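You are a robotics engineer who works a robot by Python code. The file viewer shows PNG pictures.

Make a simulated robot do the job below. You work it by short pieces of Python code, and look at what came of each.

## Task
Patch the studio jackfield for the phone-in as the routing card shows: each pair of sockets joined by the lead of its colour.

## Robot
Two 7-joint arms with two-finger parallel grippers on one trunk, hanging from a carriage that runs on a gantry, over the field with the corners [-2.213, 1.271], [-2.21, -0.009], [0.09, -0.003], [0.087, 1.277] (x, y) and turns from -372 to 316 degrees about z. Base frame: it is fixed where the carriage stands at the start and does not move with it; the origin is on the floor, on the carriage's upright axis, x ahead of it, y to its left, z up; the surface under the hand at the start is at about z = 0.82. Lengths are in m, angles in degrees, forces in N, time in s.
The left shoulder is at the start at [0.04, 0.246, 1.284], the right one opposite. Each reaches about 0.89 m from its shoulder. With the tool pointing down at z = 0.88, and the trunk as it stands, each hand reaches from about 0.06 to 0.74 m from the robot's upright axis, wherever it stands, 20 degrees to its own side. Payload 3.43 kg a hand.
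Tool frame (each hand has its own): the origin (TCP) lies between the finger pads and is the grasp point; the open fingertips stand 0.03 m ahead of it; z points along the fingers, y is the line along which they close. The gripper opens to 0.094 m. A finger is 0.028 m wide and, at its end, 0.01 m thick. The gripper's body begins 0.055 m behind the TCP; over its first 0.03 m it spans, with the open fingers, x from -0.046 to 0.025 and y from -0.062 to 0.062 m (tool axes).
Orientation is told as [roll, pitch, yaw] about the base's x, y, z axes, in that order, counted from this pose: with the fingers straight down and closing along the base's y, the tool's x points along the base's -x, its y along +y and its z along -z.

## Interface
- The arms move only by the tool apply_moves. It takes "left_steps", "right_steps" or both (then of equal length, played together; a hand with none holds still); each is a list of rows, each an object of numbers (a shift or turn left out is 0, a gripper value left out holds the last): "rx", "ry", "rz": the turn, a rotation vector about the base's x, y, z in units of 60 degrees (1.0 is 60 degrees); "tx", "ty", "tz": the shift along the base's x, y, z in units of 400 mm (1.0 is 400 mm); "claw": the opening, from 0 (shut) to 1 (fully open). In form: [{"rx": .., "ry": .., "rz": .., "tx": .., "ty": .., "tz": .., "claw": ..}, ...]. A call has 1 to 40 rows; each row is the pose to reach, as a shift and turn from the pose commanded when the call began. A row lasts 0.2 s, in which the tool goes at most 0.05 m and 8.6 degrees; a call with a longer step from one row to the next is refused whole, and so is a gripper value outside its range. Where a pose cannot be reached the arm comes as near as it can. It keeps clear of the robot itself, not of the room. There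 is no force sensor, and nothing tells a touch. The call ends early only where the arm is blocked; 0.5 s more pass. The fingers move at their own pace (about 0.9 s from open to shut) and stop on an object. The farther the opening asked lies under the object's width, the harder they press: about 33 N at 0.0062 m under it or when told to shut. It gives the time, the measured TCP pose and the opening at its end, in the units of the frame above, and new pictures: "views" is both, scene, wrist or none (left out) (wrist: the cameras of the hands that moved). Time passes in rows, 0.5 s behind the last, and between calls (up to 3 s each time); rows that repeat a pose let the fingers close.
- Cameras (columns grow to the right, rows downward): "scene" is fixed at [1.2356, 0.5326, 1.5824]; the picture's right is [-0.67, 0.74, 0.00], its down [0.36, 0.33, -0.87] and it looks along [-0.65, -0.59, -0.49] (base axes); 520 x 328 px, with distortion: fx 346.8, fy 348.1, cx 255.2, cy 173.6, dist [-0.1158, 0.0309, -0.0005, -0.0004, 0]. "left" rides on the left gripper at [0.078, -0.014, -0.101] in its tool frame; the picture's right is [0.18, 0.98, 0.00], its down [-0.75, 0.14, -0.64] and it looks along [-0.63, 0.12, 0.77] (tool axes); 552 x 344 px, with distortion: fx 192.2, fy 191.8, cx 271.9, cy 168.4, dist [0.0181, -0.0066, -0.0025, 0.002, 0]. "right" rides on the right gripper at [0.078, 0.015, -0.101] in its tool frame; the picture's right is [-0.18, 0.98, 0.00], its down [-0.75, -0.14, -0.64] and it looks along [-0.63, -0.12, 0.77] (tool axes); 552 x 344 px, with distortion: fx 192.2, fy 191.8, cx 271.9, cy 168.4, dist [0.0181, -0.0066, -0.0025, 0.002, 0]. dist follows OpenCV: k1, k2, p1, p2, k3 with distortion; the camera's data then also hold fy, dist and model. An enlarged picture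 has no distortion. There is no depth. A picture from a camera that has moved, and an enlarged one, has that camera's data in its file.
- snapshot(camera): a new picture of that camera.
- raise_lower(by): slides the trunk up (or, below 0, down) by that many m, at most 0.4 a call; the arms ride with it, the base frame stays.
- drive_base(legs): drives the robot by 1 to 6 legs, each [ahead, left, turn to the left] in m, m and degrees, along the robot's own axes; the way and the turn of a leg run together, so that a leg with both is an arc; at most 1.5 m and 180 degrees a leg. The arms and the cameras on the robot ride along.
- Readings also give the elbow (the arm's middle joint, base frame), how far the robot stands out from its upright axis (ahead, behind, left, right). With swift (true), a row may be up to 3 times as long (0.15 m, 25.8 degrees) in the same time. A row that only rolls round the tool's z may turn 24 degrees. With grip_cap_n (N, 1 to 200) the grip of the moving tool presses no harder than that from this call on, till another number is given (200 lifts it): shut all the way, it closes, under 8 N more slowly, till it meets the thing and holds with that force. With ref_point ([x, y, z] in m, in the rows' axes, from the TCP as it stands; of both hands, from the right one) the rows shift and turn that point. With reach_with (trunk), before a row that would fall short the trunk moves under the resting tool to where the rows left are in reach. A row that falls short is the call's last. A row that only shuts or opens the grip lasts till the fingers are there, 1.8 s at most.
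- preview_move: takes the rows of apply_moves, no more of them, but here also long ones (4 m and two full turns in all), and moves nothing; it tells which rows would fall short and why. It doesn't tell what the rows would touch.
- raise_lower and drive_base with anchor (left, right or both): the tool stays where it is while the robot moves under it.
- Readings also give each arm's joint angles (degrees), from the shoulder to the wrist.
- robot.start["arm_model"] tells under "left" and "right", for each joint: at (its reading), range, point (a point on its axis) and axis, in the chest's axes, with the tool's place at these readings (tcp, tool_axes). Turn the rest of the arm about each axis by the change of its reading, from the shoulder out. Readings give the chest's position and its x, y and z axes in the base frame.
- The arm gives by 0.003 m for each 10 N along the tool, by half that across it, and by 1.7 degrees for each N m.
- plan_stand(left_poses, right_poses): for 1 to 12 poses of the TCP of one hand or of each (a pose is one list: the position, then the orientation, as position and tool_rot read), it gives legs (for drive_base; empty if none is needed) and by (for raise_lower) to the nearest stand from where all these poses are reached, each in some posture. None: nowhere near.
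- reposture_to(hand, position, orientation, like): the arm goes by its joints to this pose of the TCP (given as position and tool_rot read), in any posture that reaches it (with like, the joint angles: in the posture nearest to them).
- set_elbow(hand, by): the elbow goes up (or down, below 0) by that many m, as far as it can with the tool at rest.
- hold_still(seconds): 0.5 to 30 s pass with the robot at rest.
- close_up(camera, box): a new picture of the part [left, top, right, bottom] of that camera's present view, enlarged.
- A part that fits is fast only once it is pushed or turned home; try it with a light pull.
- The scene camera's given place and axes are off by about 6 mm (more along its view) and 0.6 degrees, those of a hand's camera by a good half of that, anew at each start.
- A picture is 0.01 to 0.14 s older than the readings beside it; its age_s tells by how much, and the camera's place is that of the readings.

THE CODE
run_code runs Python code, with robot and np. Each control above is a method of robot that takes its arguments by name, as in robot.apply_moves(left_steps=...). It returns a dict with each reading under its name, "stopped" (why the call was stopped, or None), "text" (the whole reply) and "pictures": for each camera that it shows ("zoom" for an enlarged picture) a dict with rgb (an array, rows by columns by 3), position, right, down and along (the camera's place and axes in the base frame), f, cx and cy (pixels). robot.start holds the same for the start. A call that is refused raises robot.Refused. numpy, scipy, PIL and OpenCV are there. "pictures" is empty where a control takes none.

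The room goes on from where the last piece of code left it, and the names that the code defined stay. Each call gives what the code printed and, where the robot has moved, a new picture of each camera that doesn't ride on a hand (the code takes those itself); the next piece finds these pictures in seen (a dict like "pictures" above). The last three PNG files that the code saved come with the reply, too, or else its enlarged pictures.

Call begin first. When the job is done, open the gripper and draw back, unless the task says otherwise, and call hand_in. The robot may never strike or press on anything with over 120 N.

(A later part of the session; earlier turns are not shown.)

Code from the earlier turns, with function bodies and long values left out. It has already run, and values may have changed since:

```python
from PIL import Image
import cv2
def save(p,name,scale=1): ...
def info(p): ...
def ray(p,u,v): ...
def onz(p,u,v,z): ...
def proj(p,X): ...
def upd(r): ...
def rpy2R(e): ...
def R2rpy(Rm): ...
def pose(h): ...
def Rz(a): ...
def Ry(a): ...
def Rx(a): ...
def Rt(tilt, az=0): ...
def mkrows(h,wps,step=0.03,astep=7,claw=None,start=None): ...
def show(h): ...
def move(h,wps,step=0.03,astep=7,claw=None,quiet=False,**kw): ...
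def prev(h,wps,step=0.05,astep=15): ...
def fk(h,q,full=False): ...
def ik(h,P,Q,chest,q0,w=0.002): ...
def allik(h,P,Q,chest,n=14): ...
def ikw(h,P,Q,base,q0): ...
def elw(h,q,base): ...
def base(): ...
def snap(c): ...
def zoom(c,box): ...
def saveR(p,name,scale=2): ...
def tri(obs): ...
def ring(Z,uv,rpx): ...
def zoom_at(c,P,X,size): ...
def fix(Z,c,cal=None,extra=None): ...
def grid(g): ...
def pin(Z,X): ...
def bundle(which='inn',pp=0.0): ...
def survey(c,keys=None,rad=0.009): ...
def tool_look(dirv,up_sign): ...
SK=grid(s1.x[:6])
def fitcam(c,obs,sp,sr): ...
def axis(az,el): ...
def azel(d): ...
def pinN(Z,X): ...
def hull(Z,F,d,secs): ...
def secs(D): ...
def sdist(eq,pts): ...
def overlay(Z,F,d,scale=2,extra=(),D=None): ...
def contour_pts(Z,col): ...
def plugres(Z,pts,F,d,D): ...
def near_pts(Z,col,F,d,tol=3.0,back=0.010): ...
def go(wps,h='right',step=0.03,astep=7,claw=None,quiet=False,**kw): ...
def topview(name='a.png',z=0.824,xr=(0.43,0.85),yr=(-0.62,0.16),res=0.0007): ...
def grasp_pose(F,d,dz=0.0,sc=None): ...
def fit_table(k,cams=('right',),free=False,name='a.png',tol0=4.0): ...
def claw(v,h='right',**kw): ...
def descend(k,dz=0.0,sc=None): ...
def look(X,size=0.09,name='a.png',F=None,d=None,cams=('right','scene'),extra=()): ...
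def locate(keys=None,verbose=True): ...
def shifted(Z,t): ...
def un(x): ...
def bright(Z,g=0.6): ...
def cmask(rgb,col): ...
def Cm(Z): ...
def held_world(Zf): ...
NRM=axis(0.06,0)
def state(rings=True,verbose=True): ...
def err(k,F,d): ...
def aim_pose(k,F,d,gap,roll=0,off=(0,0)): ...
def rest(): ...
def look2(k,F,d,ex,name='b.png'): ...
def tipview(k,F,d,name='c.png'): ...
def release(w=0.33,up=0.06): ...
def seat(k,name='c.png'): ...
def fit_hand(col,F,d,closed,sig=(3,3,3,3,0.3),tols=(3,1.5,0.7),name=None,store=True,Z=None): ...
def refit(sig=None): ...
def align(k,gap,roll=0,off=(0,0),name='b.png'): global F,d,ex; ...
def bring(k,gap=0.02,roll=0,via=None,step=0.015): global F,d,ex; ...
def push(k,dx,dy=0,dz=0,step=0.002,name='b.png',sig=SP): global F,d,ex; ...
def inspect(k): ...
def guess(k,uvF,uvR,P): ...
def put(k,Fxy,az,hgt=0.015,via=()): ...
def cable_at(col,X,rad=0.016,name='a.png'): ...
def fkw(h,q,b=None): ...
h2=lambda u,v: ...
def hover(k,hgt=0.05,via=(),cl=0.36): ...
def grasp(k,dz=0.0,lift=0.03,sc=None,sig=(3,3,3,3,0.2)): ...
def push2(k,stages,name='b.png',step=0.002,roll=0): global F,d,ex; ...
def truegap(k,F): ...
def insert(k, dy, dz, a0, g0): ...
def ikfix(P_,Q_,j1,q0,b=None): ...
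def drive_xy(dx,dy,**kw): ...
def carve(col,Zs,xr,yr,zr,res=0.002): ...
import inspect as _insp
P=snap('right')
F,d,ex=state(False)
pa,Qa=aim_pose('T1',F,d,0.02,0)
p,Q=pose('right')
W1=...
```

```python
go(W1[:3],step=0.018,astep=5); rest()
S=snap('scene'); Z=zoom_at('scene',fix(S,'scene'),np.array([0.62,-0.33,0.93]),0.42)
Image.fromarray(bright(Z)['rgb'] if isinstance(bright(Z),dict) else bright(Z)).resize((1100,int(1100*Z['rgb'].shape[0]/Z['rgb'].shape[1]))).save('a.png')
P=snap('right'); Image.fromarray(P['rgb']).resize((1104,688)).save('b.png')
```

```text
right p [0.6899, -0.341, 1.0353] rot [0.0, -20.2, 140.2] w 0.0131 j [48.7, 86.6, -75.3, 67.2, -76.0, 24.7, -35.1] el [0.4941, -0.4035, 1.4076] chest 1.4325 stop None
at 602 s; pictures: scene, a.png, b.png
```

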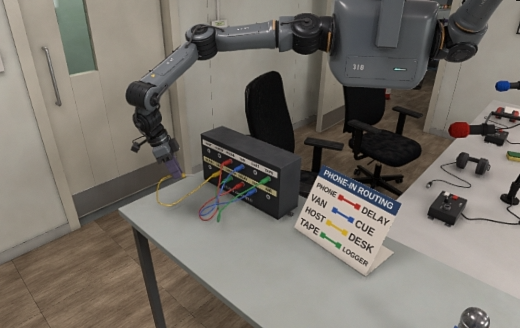

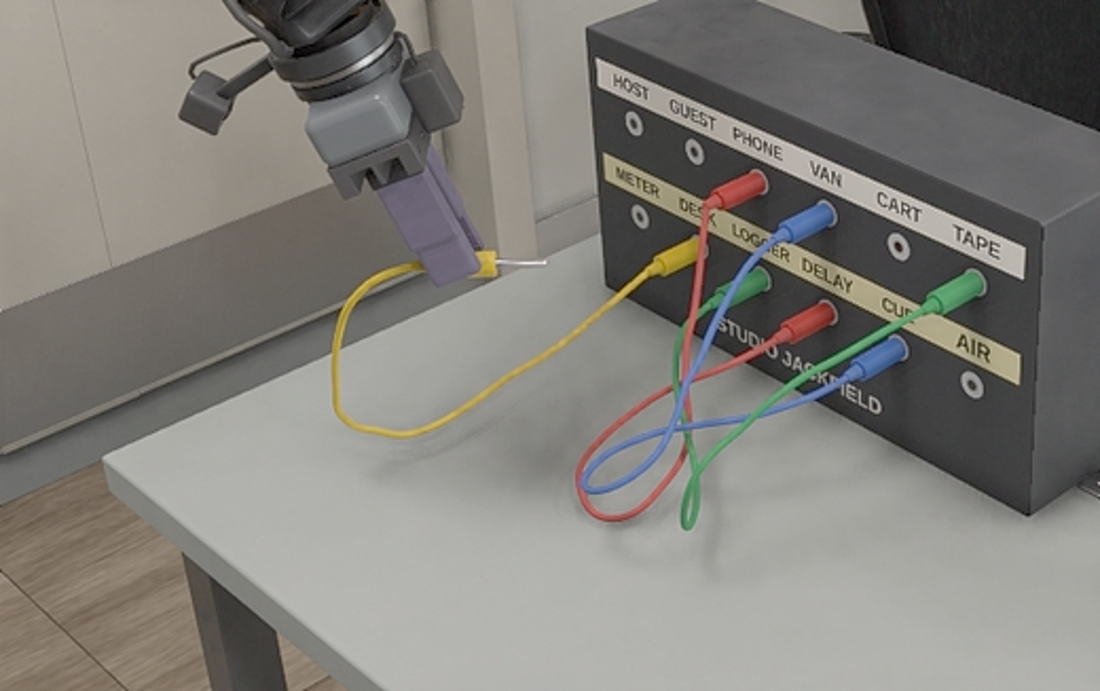

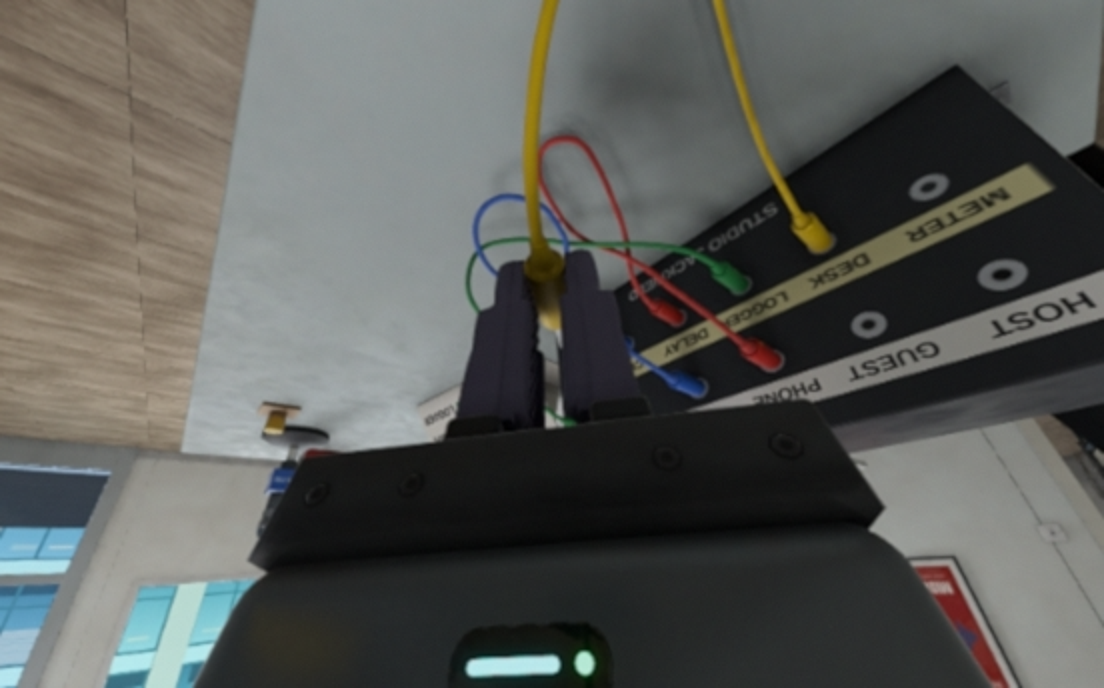

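```python
bring('T1',via=lambda p,Q,pa,Qa:[(np.array([0.64,-0.44,1.025]),Rt(20,-8)),(np.array([0.59,-0.463,1.008]),Qa)])
```

```text
right p [0.5258, -0.4591, 1.0012] rot [0.1, -19.6, -179.9] w 0.0131 j [44.7, 105.5, -97.8, 92.1, -56.1, 17.4, -67.7] el [0.422, -0.4551, 1.4711] chest 1.43 stop None
fit [-0.09 -0.11 -0.12 -0.35 -0.13  0.04] n 99 med 0.04 Fc [  5.9  -8.8 169.5] tool F [-20.7   0.6  35.8] tilt 19.8
locate ['T5'] [-0.58 -0.22  0.5   0.02  0.03  0.04] rms 0.004
T1: tip gap 18.3  dy 2.55 dz -1.08 | face gap 48.0 dy 2.35 dz -0.97 | az,el [-0.38 -0.21]
at 606 s; pictures: scene, b.png
```

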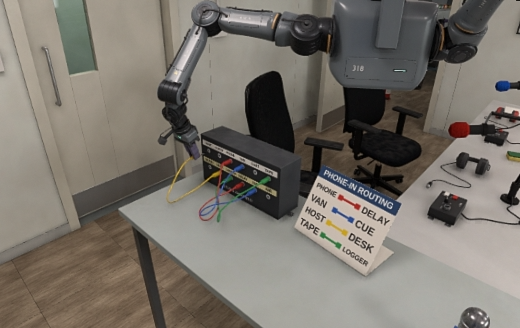

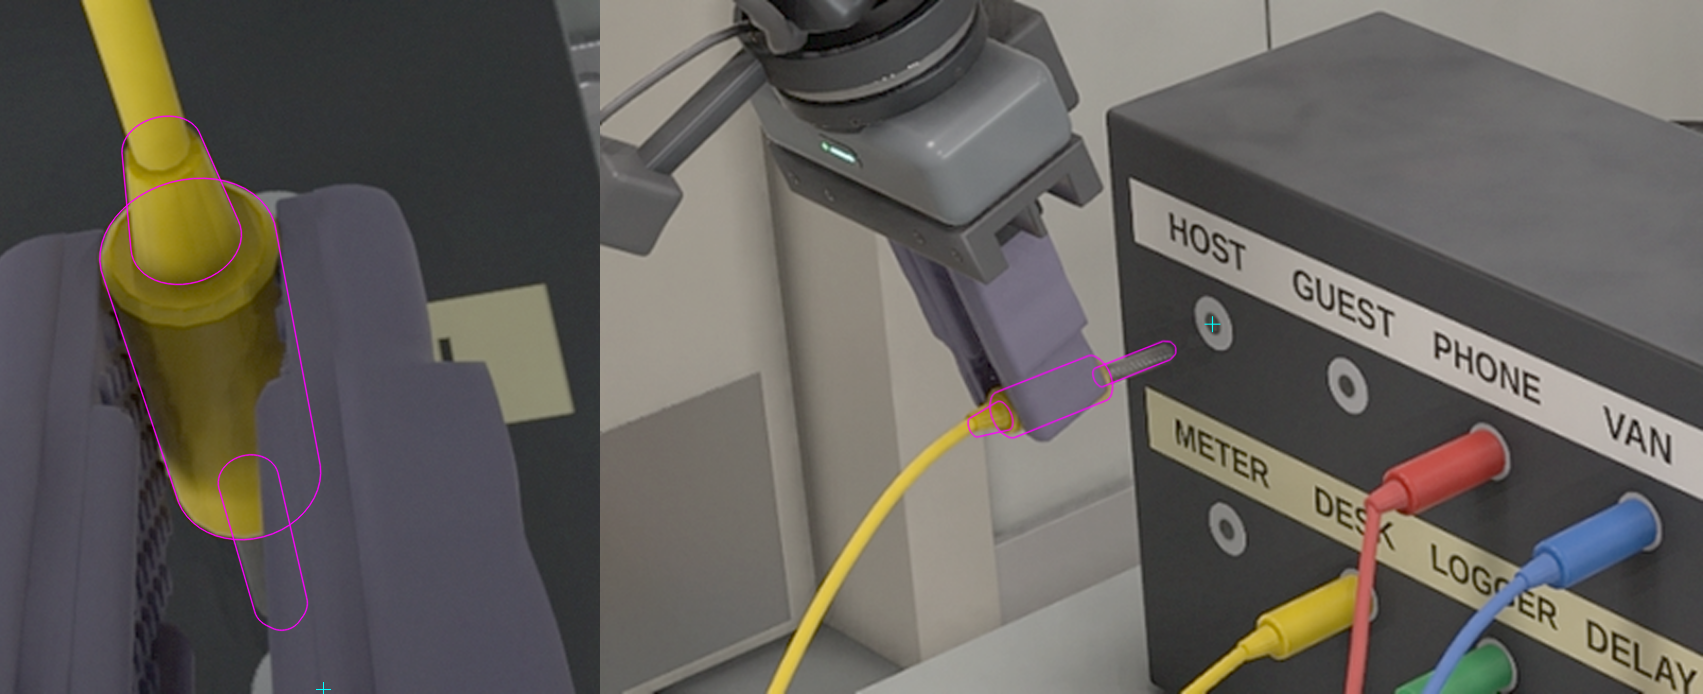

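```python
align('T1',0.006); tipview('T1',F,d)
P=snap('right'); Image.fromarray(P['rgb']).resize((1104,688)).save('a.png')
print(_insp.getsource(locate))
```

```text
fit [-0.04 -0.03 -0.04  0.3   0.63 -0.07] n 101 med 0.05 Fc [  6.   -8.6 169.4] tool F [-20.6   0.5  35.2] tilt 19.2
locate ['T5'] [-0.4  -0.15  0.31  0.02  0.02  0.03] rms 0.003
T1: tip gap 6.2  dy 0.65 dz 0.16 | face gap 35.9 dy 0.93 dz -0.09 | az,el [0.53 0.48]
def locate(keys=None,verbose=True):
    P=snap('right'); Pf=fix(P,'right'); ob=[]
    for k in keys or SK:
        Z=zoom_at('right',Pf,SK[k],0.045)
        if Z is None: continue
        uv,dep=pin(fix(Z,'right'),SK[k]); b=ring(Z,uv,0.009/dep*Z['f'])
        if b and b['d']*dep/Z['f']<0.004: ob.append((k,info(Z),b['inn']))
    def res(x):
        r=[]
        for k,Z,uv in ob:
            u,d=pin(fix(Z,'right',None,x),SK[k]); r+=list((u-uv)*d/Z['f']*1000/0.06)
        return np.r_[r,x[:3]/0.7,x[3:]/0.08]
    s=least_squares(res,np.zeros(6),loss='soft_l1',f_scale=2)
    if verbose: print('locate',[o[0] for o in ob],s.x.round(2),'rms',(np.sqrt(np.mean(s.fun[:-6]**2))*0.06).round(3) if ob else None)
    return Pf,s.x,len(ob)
at 607 s; pictures: scene, b.png, c.png, a.png
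```

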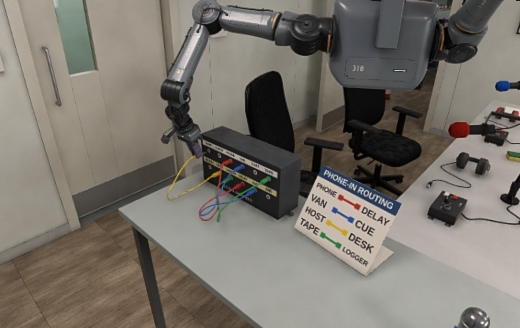

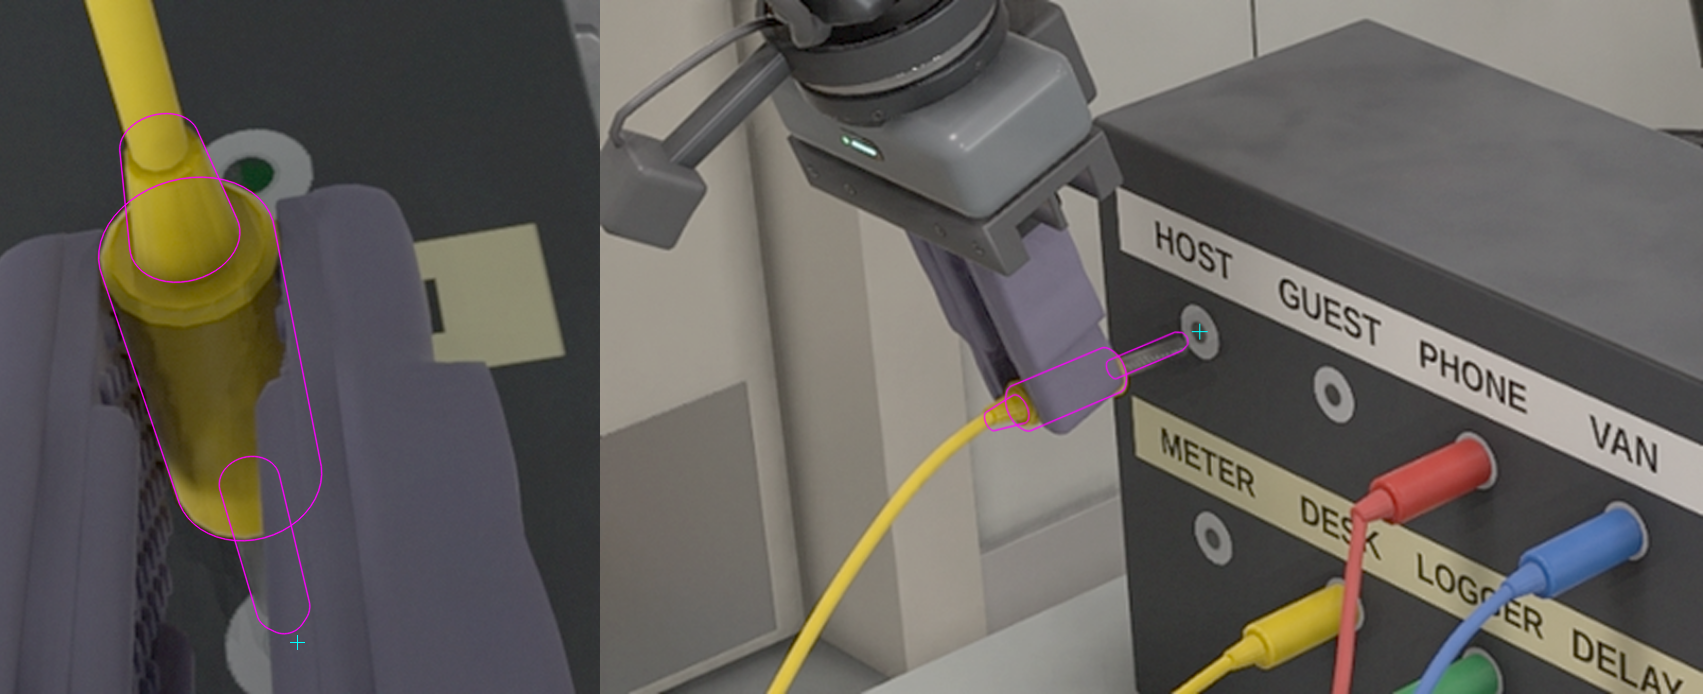

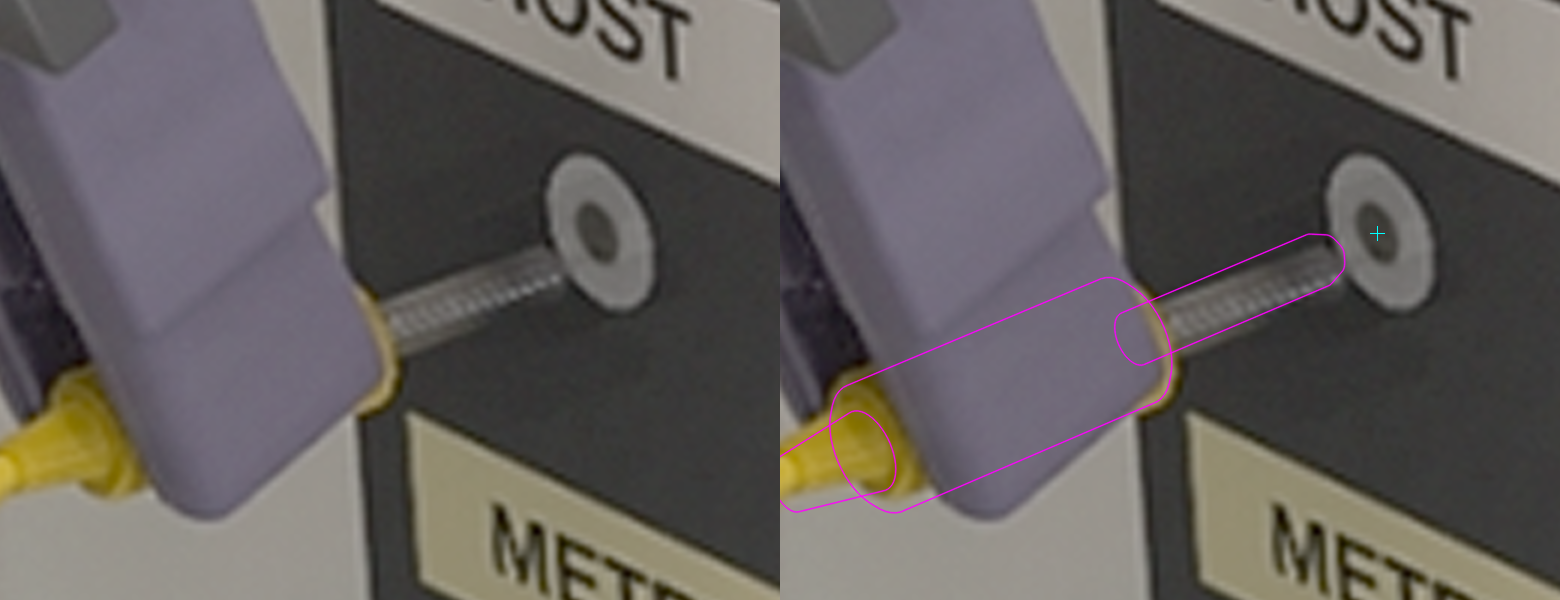

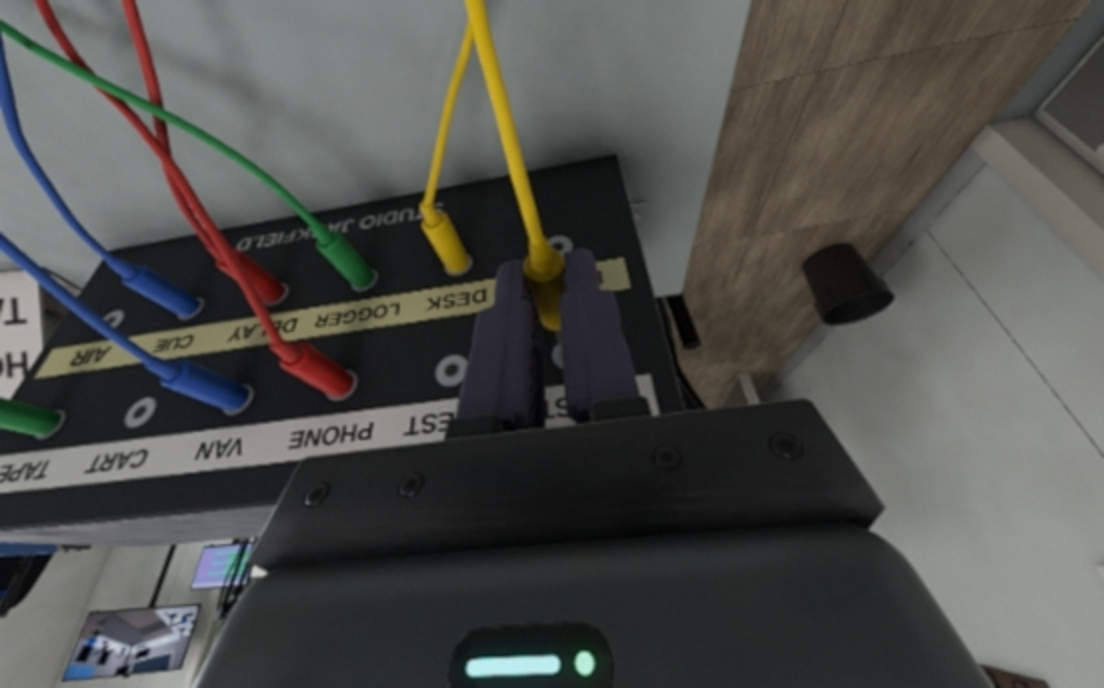

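```python
ok=insert('T1',-0.6,0.8,0.2,35.9); print(ok)
```

```text
fit [ 0.06  0.05 -0.   -0.15 -0.82  0.09] n 99 med 0.04 Fc [  6.   -8.9 169.6] tool F [-21.4   0.1  34.5] tilt 20.0
T1: tip gap -7.8  dy 0.34 dz 0.79 | face gap 21.9 dy 0.63 dz 0.81 | az,el [ 0.56 -0.03]
   real gap 20.62 [0.4997, -0.4619, 1.0026] [-0.2, -20.0, -179.1]
fit [-0.02  0.03  0.    0.28  0.2   0.09] n 96 med 0.04 Fc [  6.1  -8.9 169.5] tool F [-20.7   1.7  34. ] tilt 19.7
T1: tip gap -21.2  dy 0.01 dz 0.87 | face gap 8.5 dy 0.41 dz 0.56 | az,el [0.77 0.62]
   real gap 7.61 [0.4864, -0.4606, 1.0019] [-0.3, -20.3, -179.2]
cmd -2
fit [ 0.04  0.03  0.    0.04 -0.23  0.13] n 93 med 0.04 Fc [  6.2  -8.9 169.6] tool F [-22.9   1.1  35.7] tilt 19.9
T1: tip gap -29.8  dy -0.06 dz 0.79 | face gap -0.2 dy 0.36 dz -0.12 | az,el [0.82 1.75]
   real gap 0.03 [0.48, -0.4614, 1.0005] [0.0, -21.7, -179.2]
cmd -6
fit [-0.04 -0.02 -0.   -0.05 -0.19  0.13] n 93 med 0.04 Fc [  6.1  -9.  169.6] tool F [-24.3   0.9  37.1] tilt 20.2
T1: tip gap -31.3  dy -0.01 dz 0.29 | face gap -1.6 dy 0.34 dz 0.05 | az,el [0.69 0.47]
   real gap -1.67 [0.4787, -0.4612, 1.0018] [0.1, -20.6, -179.3]
cmd -12 gap -1.6710274786003732
fit [-0.01 -0.02  0.   -0.02  0.11  0.14] n 95 med 0.04 Fc [  6.1  -9.  169.6] tool F [-23.    0.7  35.7] tilt 20.1
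T1: tip gap -30.8  dy -0.18 dz 0.60 | face gap -1.1 dy 0.14 dz 0.27 | az,el [0.61 0.65]
   real gap -1.54 [0.4789, -0.4614, 1.0017] [0.0, -20.7, -179.3]
fit [-0.02  0.01  0.    0.03  0.22  0.12] n 95 med 0.04 Fc [  6.1  -8.9 169.5] tool F [-23.2  -0.4  35.9] tilt 19.8
T1: tip gap -31.1  dy -0.08 dz 0.62 | face gap -1.4 dy 0.26 dz 0.23 | az,el [0.66 0.75]
   real gap -1.72 [0.4788, -0.4613, 1.0018] [0.0, -20.5, -179.4]
True
at 620 s; pictures: scene, b.png
```

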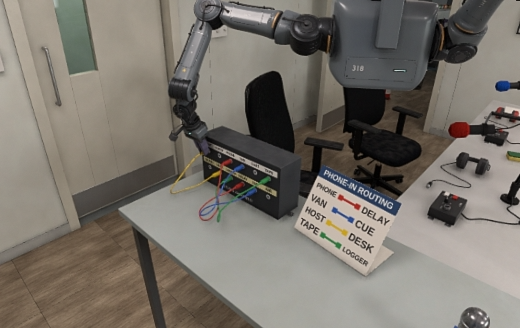

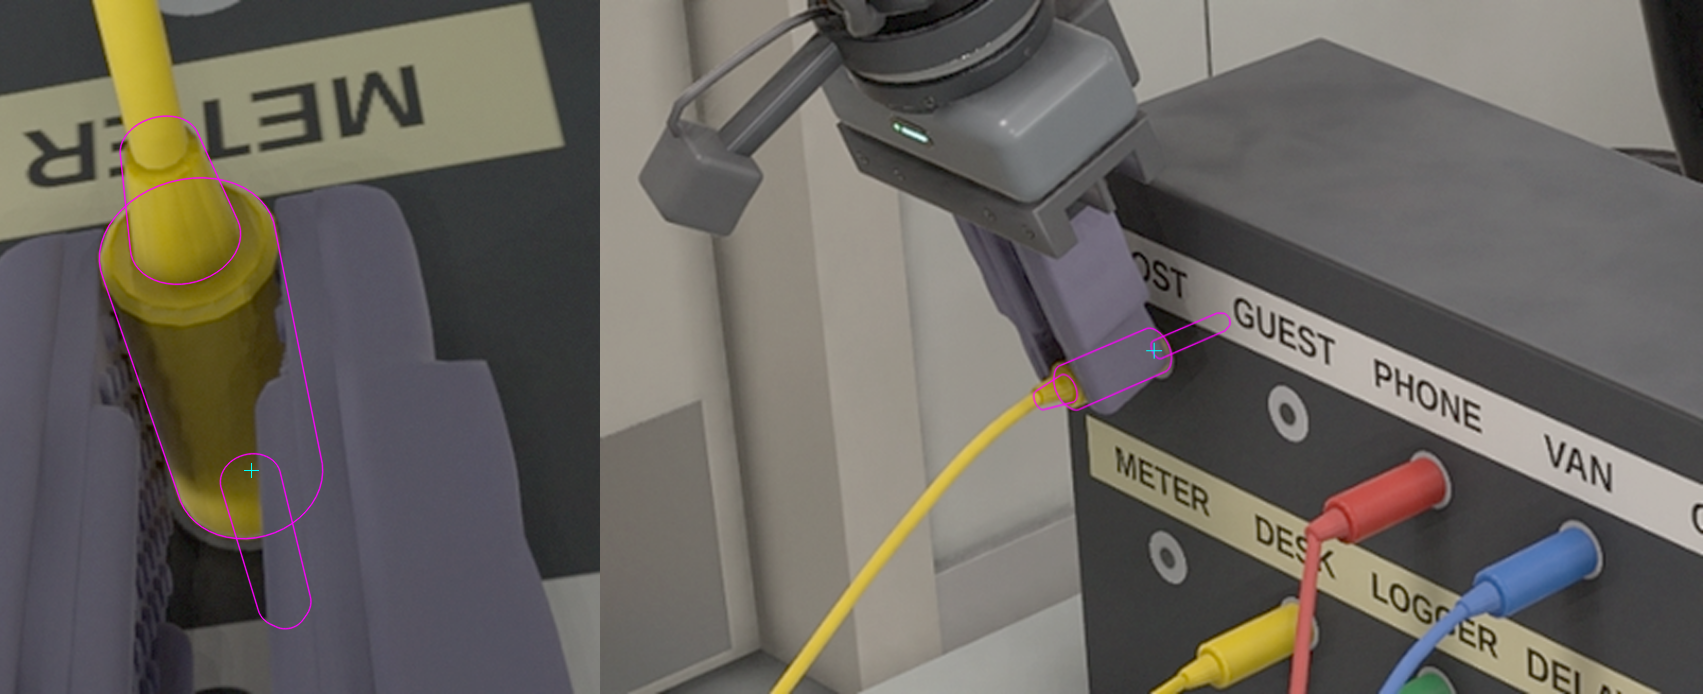

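```python
release(); inspect('T1')
show('right')
```

```text
locate ['T2', 'T5', 'B6'] [ 0.7  -0.25 -0.16 -0.03 -0.01  0.04] rms 0.011
right p [0.51, -0.485, 1.1251] rot [-0.2, -5.2, 179.9] w 0.0312 j [49.3, 131.2, -92.0, 110.4, -54.4, 14.8, -71.3] el [0.3016, -0.4734, 1.5614] chest 1.4331 stop None
at 625 s; pictures: scene, b.png, a.png, c.png
```

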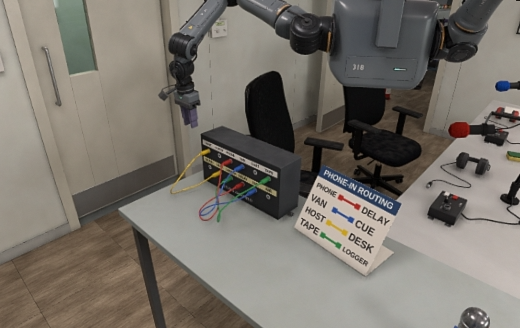

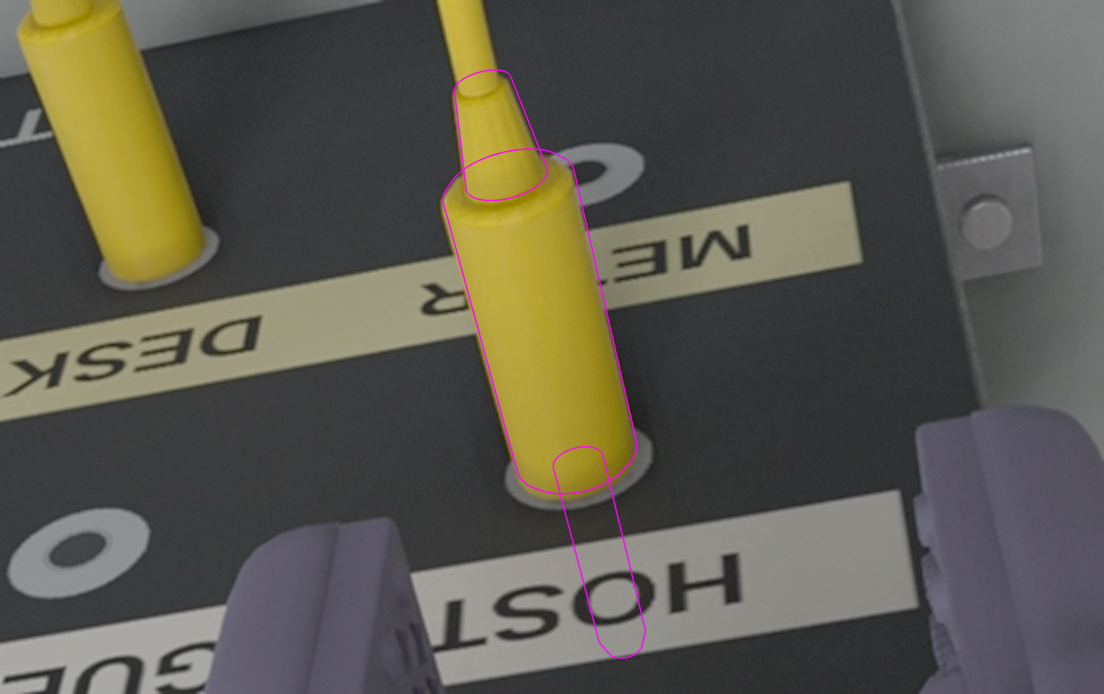

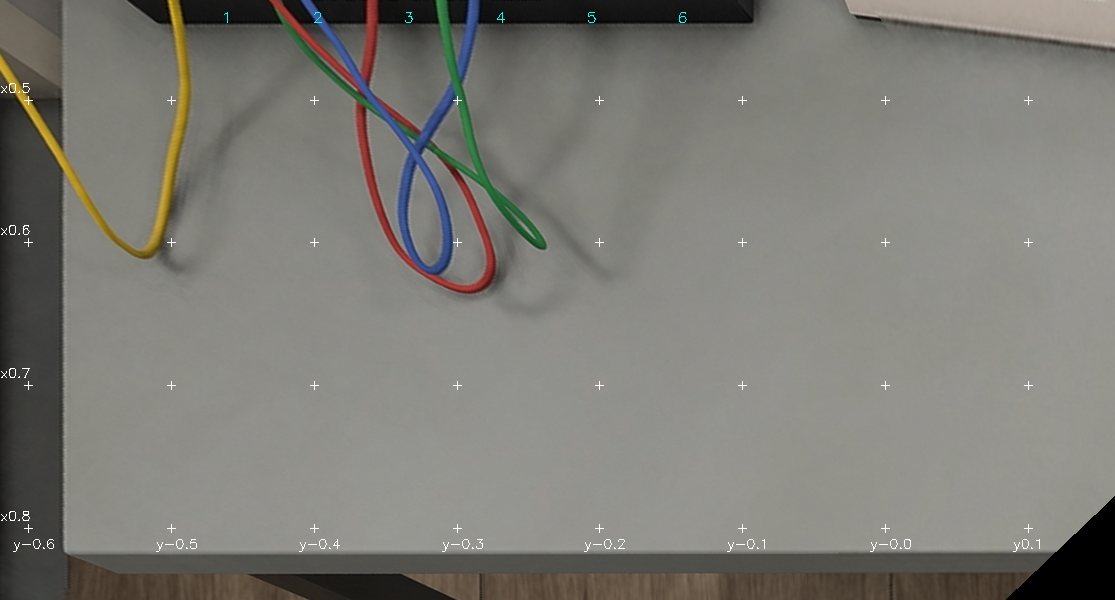

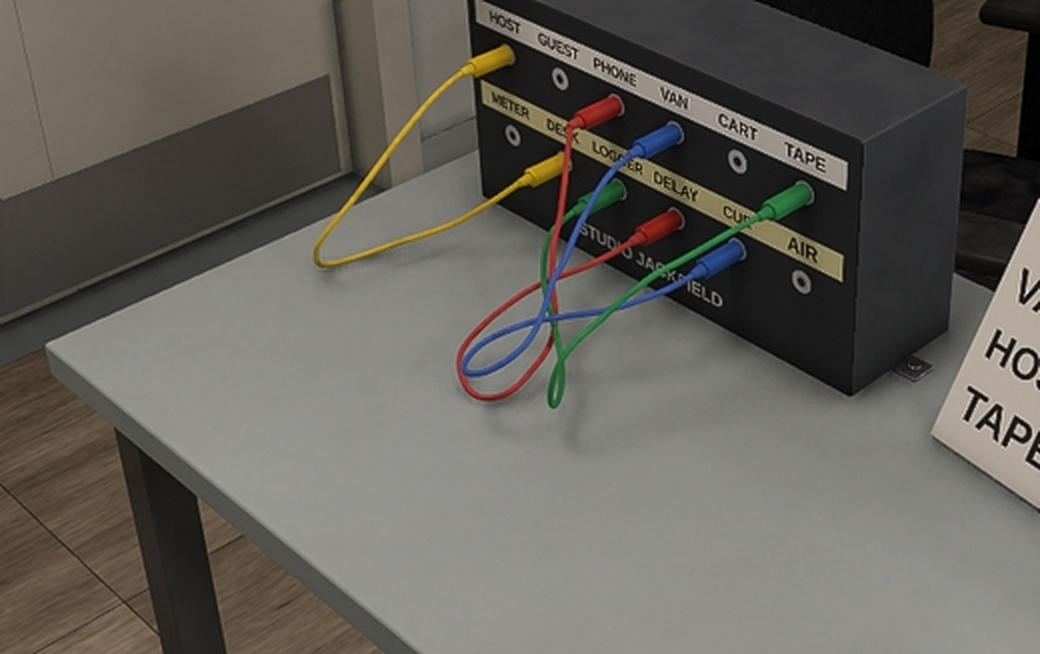

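```python
claw(1.0)
go([([0.535,-0.30,1.135],Rt(5,0))],quiet=True); upd(robot.hold_still(seconds=5))
Pf,ex,n=locate()
ims=[]
for k in ['T1','T3','T4','T6','B2','B3','B4','B5']:
    Z=fix(zoom_at('right',Pf,SK[k]-NRM*0.015,0.05),'right',None,ex)
    o=overlay(bright(Z),SK[k],NRM,2)
    u=(pin(Z,SK[k]-NRM*0.015)[0]*2).round().astype(int); h,w=o.shape[:2]
    x0=int(np.clip(u[0]-330,0,w-660)); o=cv2.resize(o[:,x0:x0+660],(440,460)); o=np.ascontiguousarray(o)
    cv2.putText(o,k,(8,28),cv2.FONT_HERSHEY_SIMPLEX,1,(0,255,255),2); ims.append(o)
Image.fromarray(np.vstack([np.hstack(ims[:4]),np.hstack(ims[4:])])).save('a.png')
P=snap('right'); Image.fromarray(P['rgb'][::-1,::-1]).resize((1104,688)).save('b.png')
```

```text
locate ['B1', 'T5', 'B6'] [ 0.41  1.62 -0.17 -0.08  0.05  0.01] rms 0.033
at 633 s; pictures: scene, a.png, b.png
```

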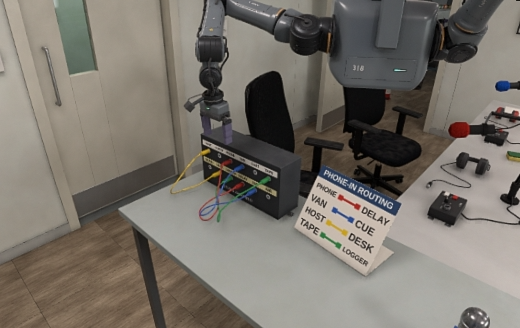

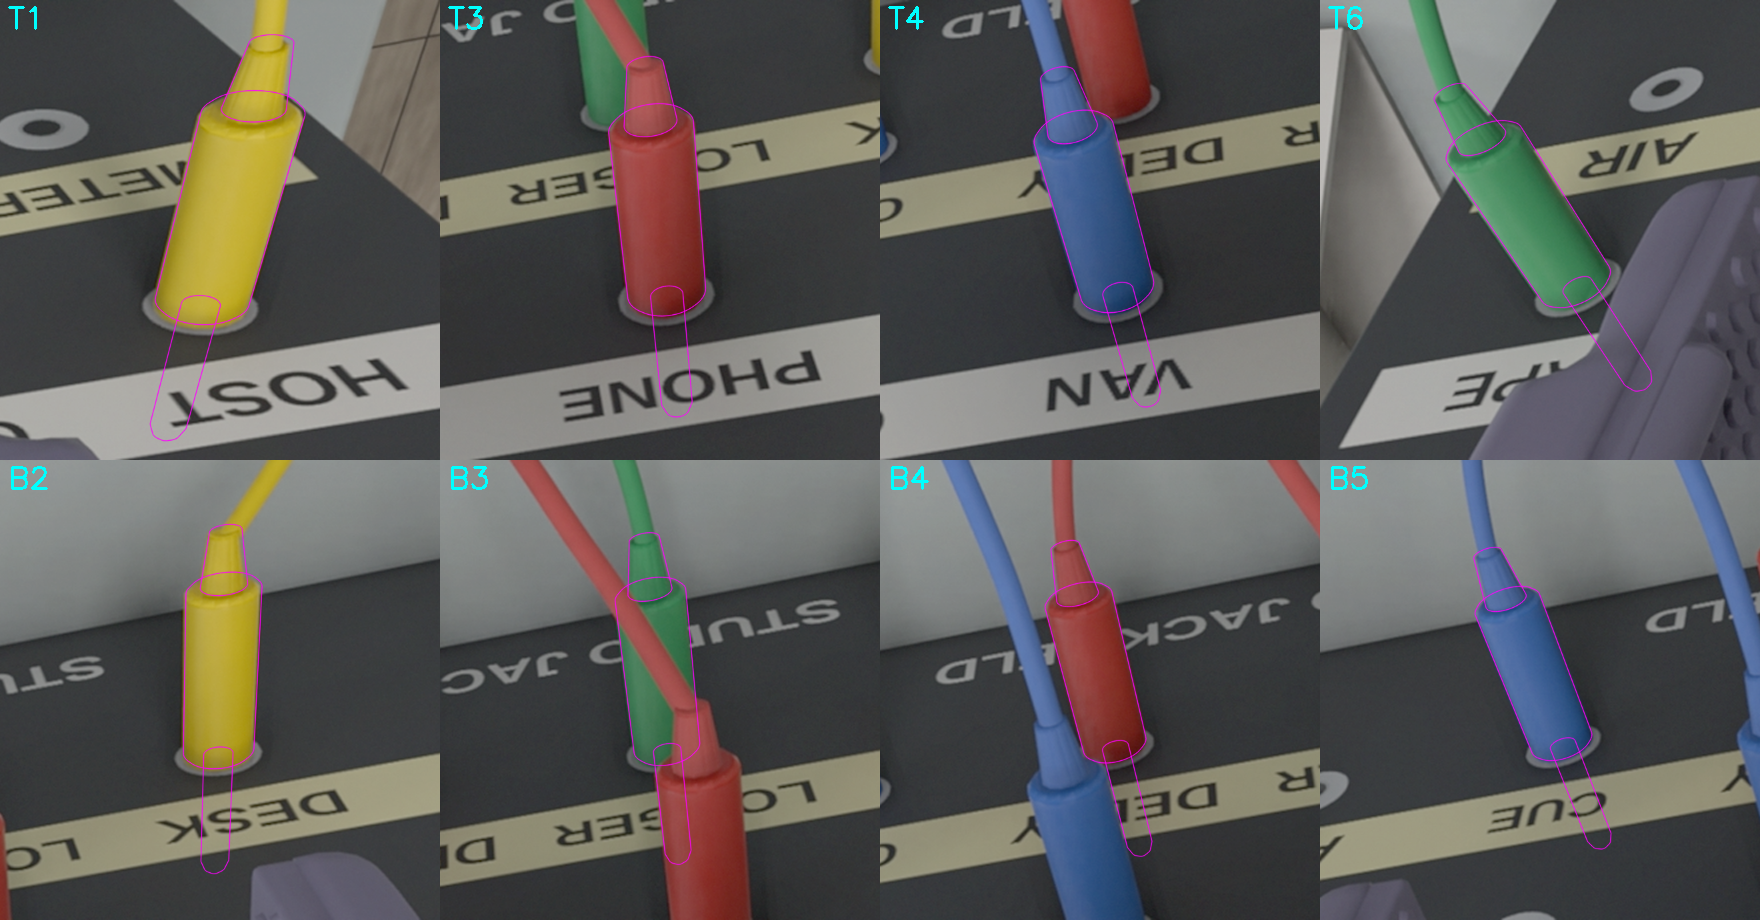

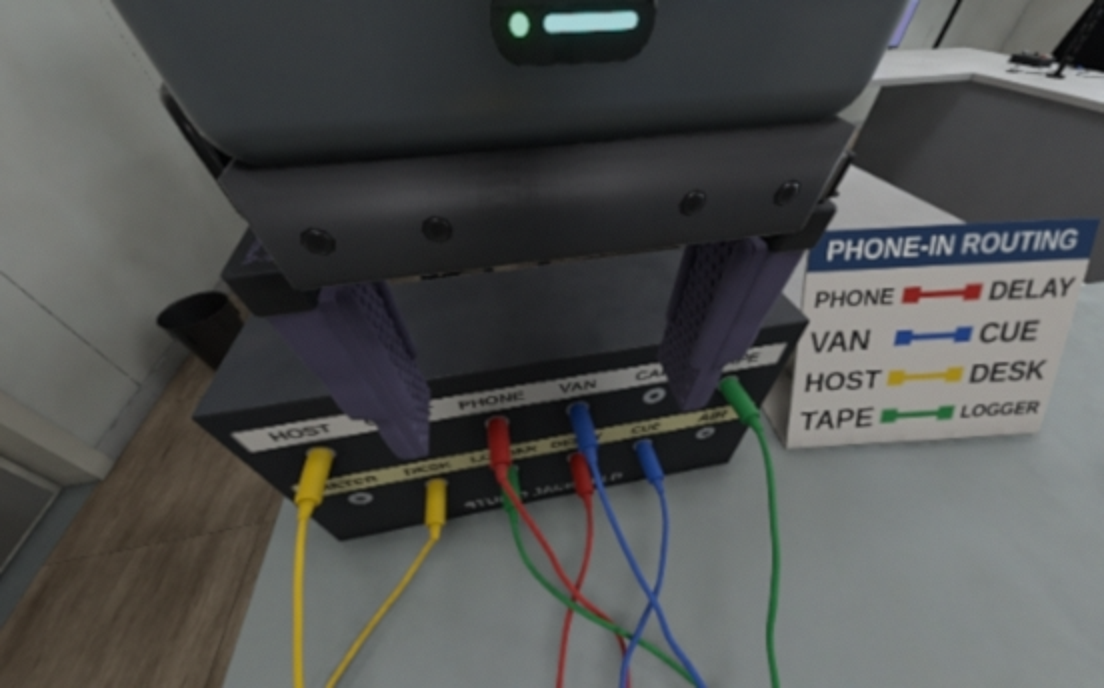

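```python
upd(robot.raise_lower(by=0.12)); upd(robot.hold_still(seconds=2))
show('right'); show('left')
S=snap('scene'); s0=robot.start['pictures']['scene']['rgb']
Image.fromarray(np.vstack([s0,S['rgb']])).resize((1040,1312)).save('a.png')
saveR(zoom('scene',[155,120,410,285]),'c.png',2)
```

```text
right p [0.5351, -0.3002, 1.2535] rot [0.1, -4.8, 179.8] w 0.0936 j [51.1, 118.9, -73.7, 130.1, -67.6, 5.5, -39.4] el [0.3635, -0.4677, 1.6414] chest 1.5494 stop None
left p [0.2736, 0.653, 1.5693] rot [0.0, 0.0, 36.4] w 0.0939 j [139.3, -4.7, 126.4, 70.3, 83.8, 55.6, -141.9] el [0.1611, 0.374, 1.7947] chest 1.5494 stop None
at 637 s; pictures: scene, a.png, c.png
```

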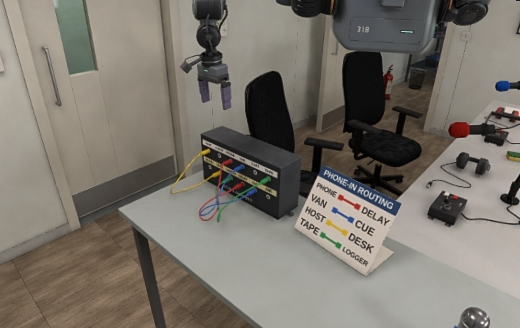

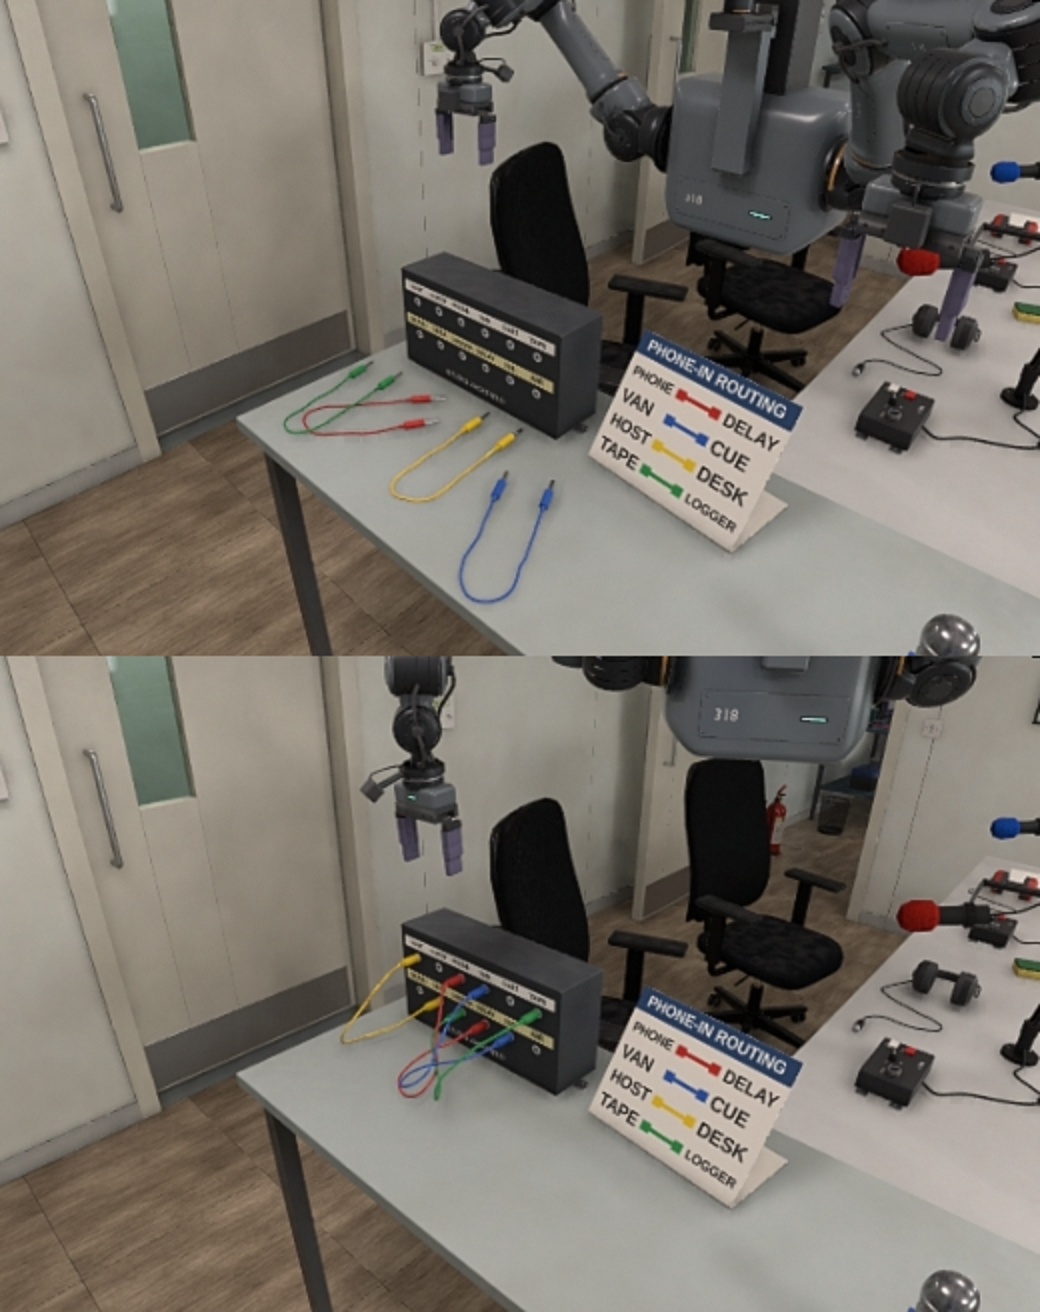

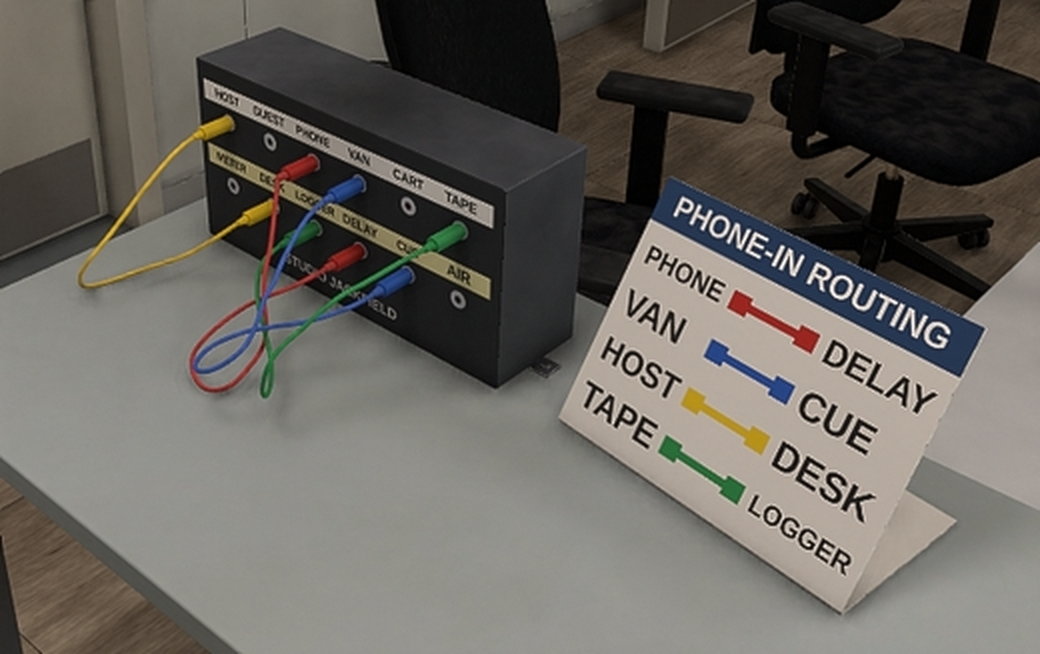

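Request:
hand_in()

```text
Handed in.
```

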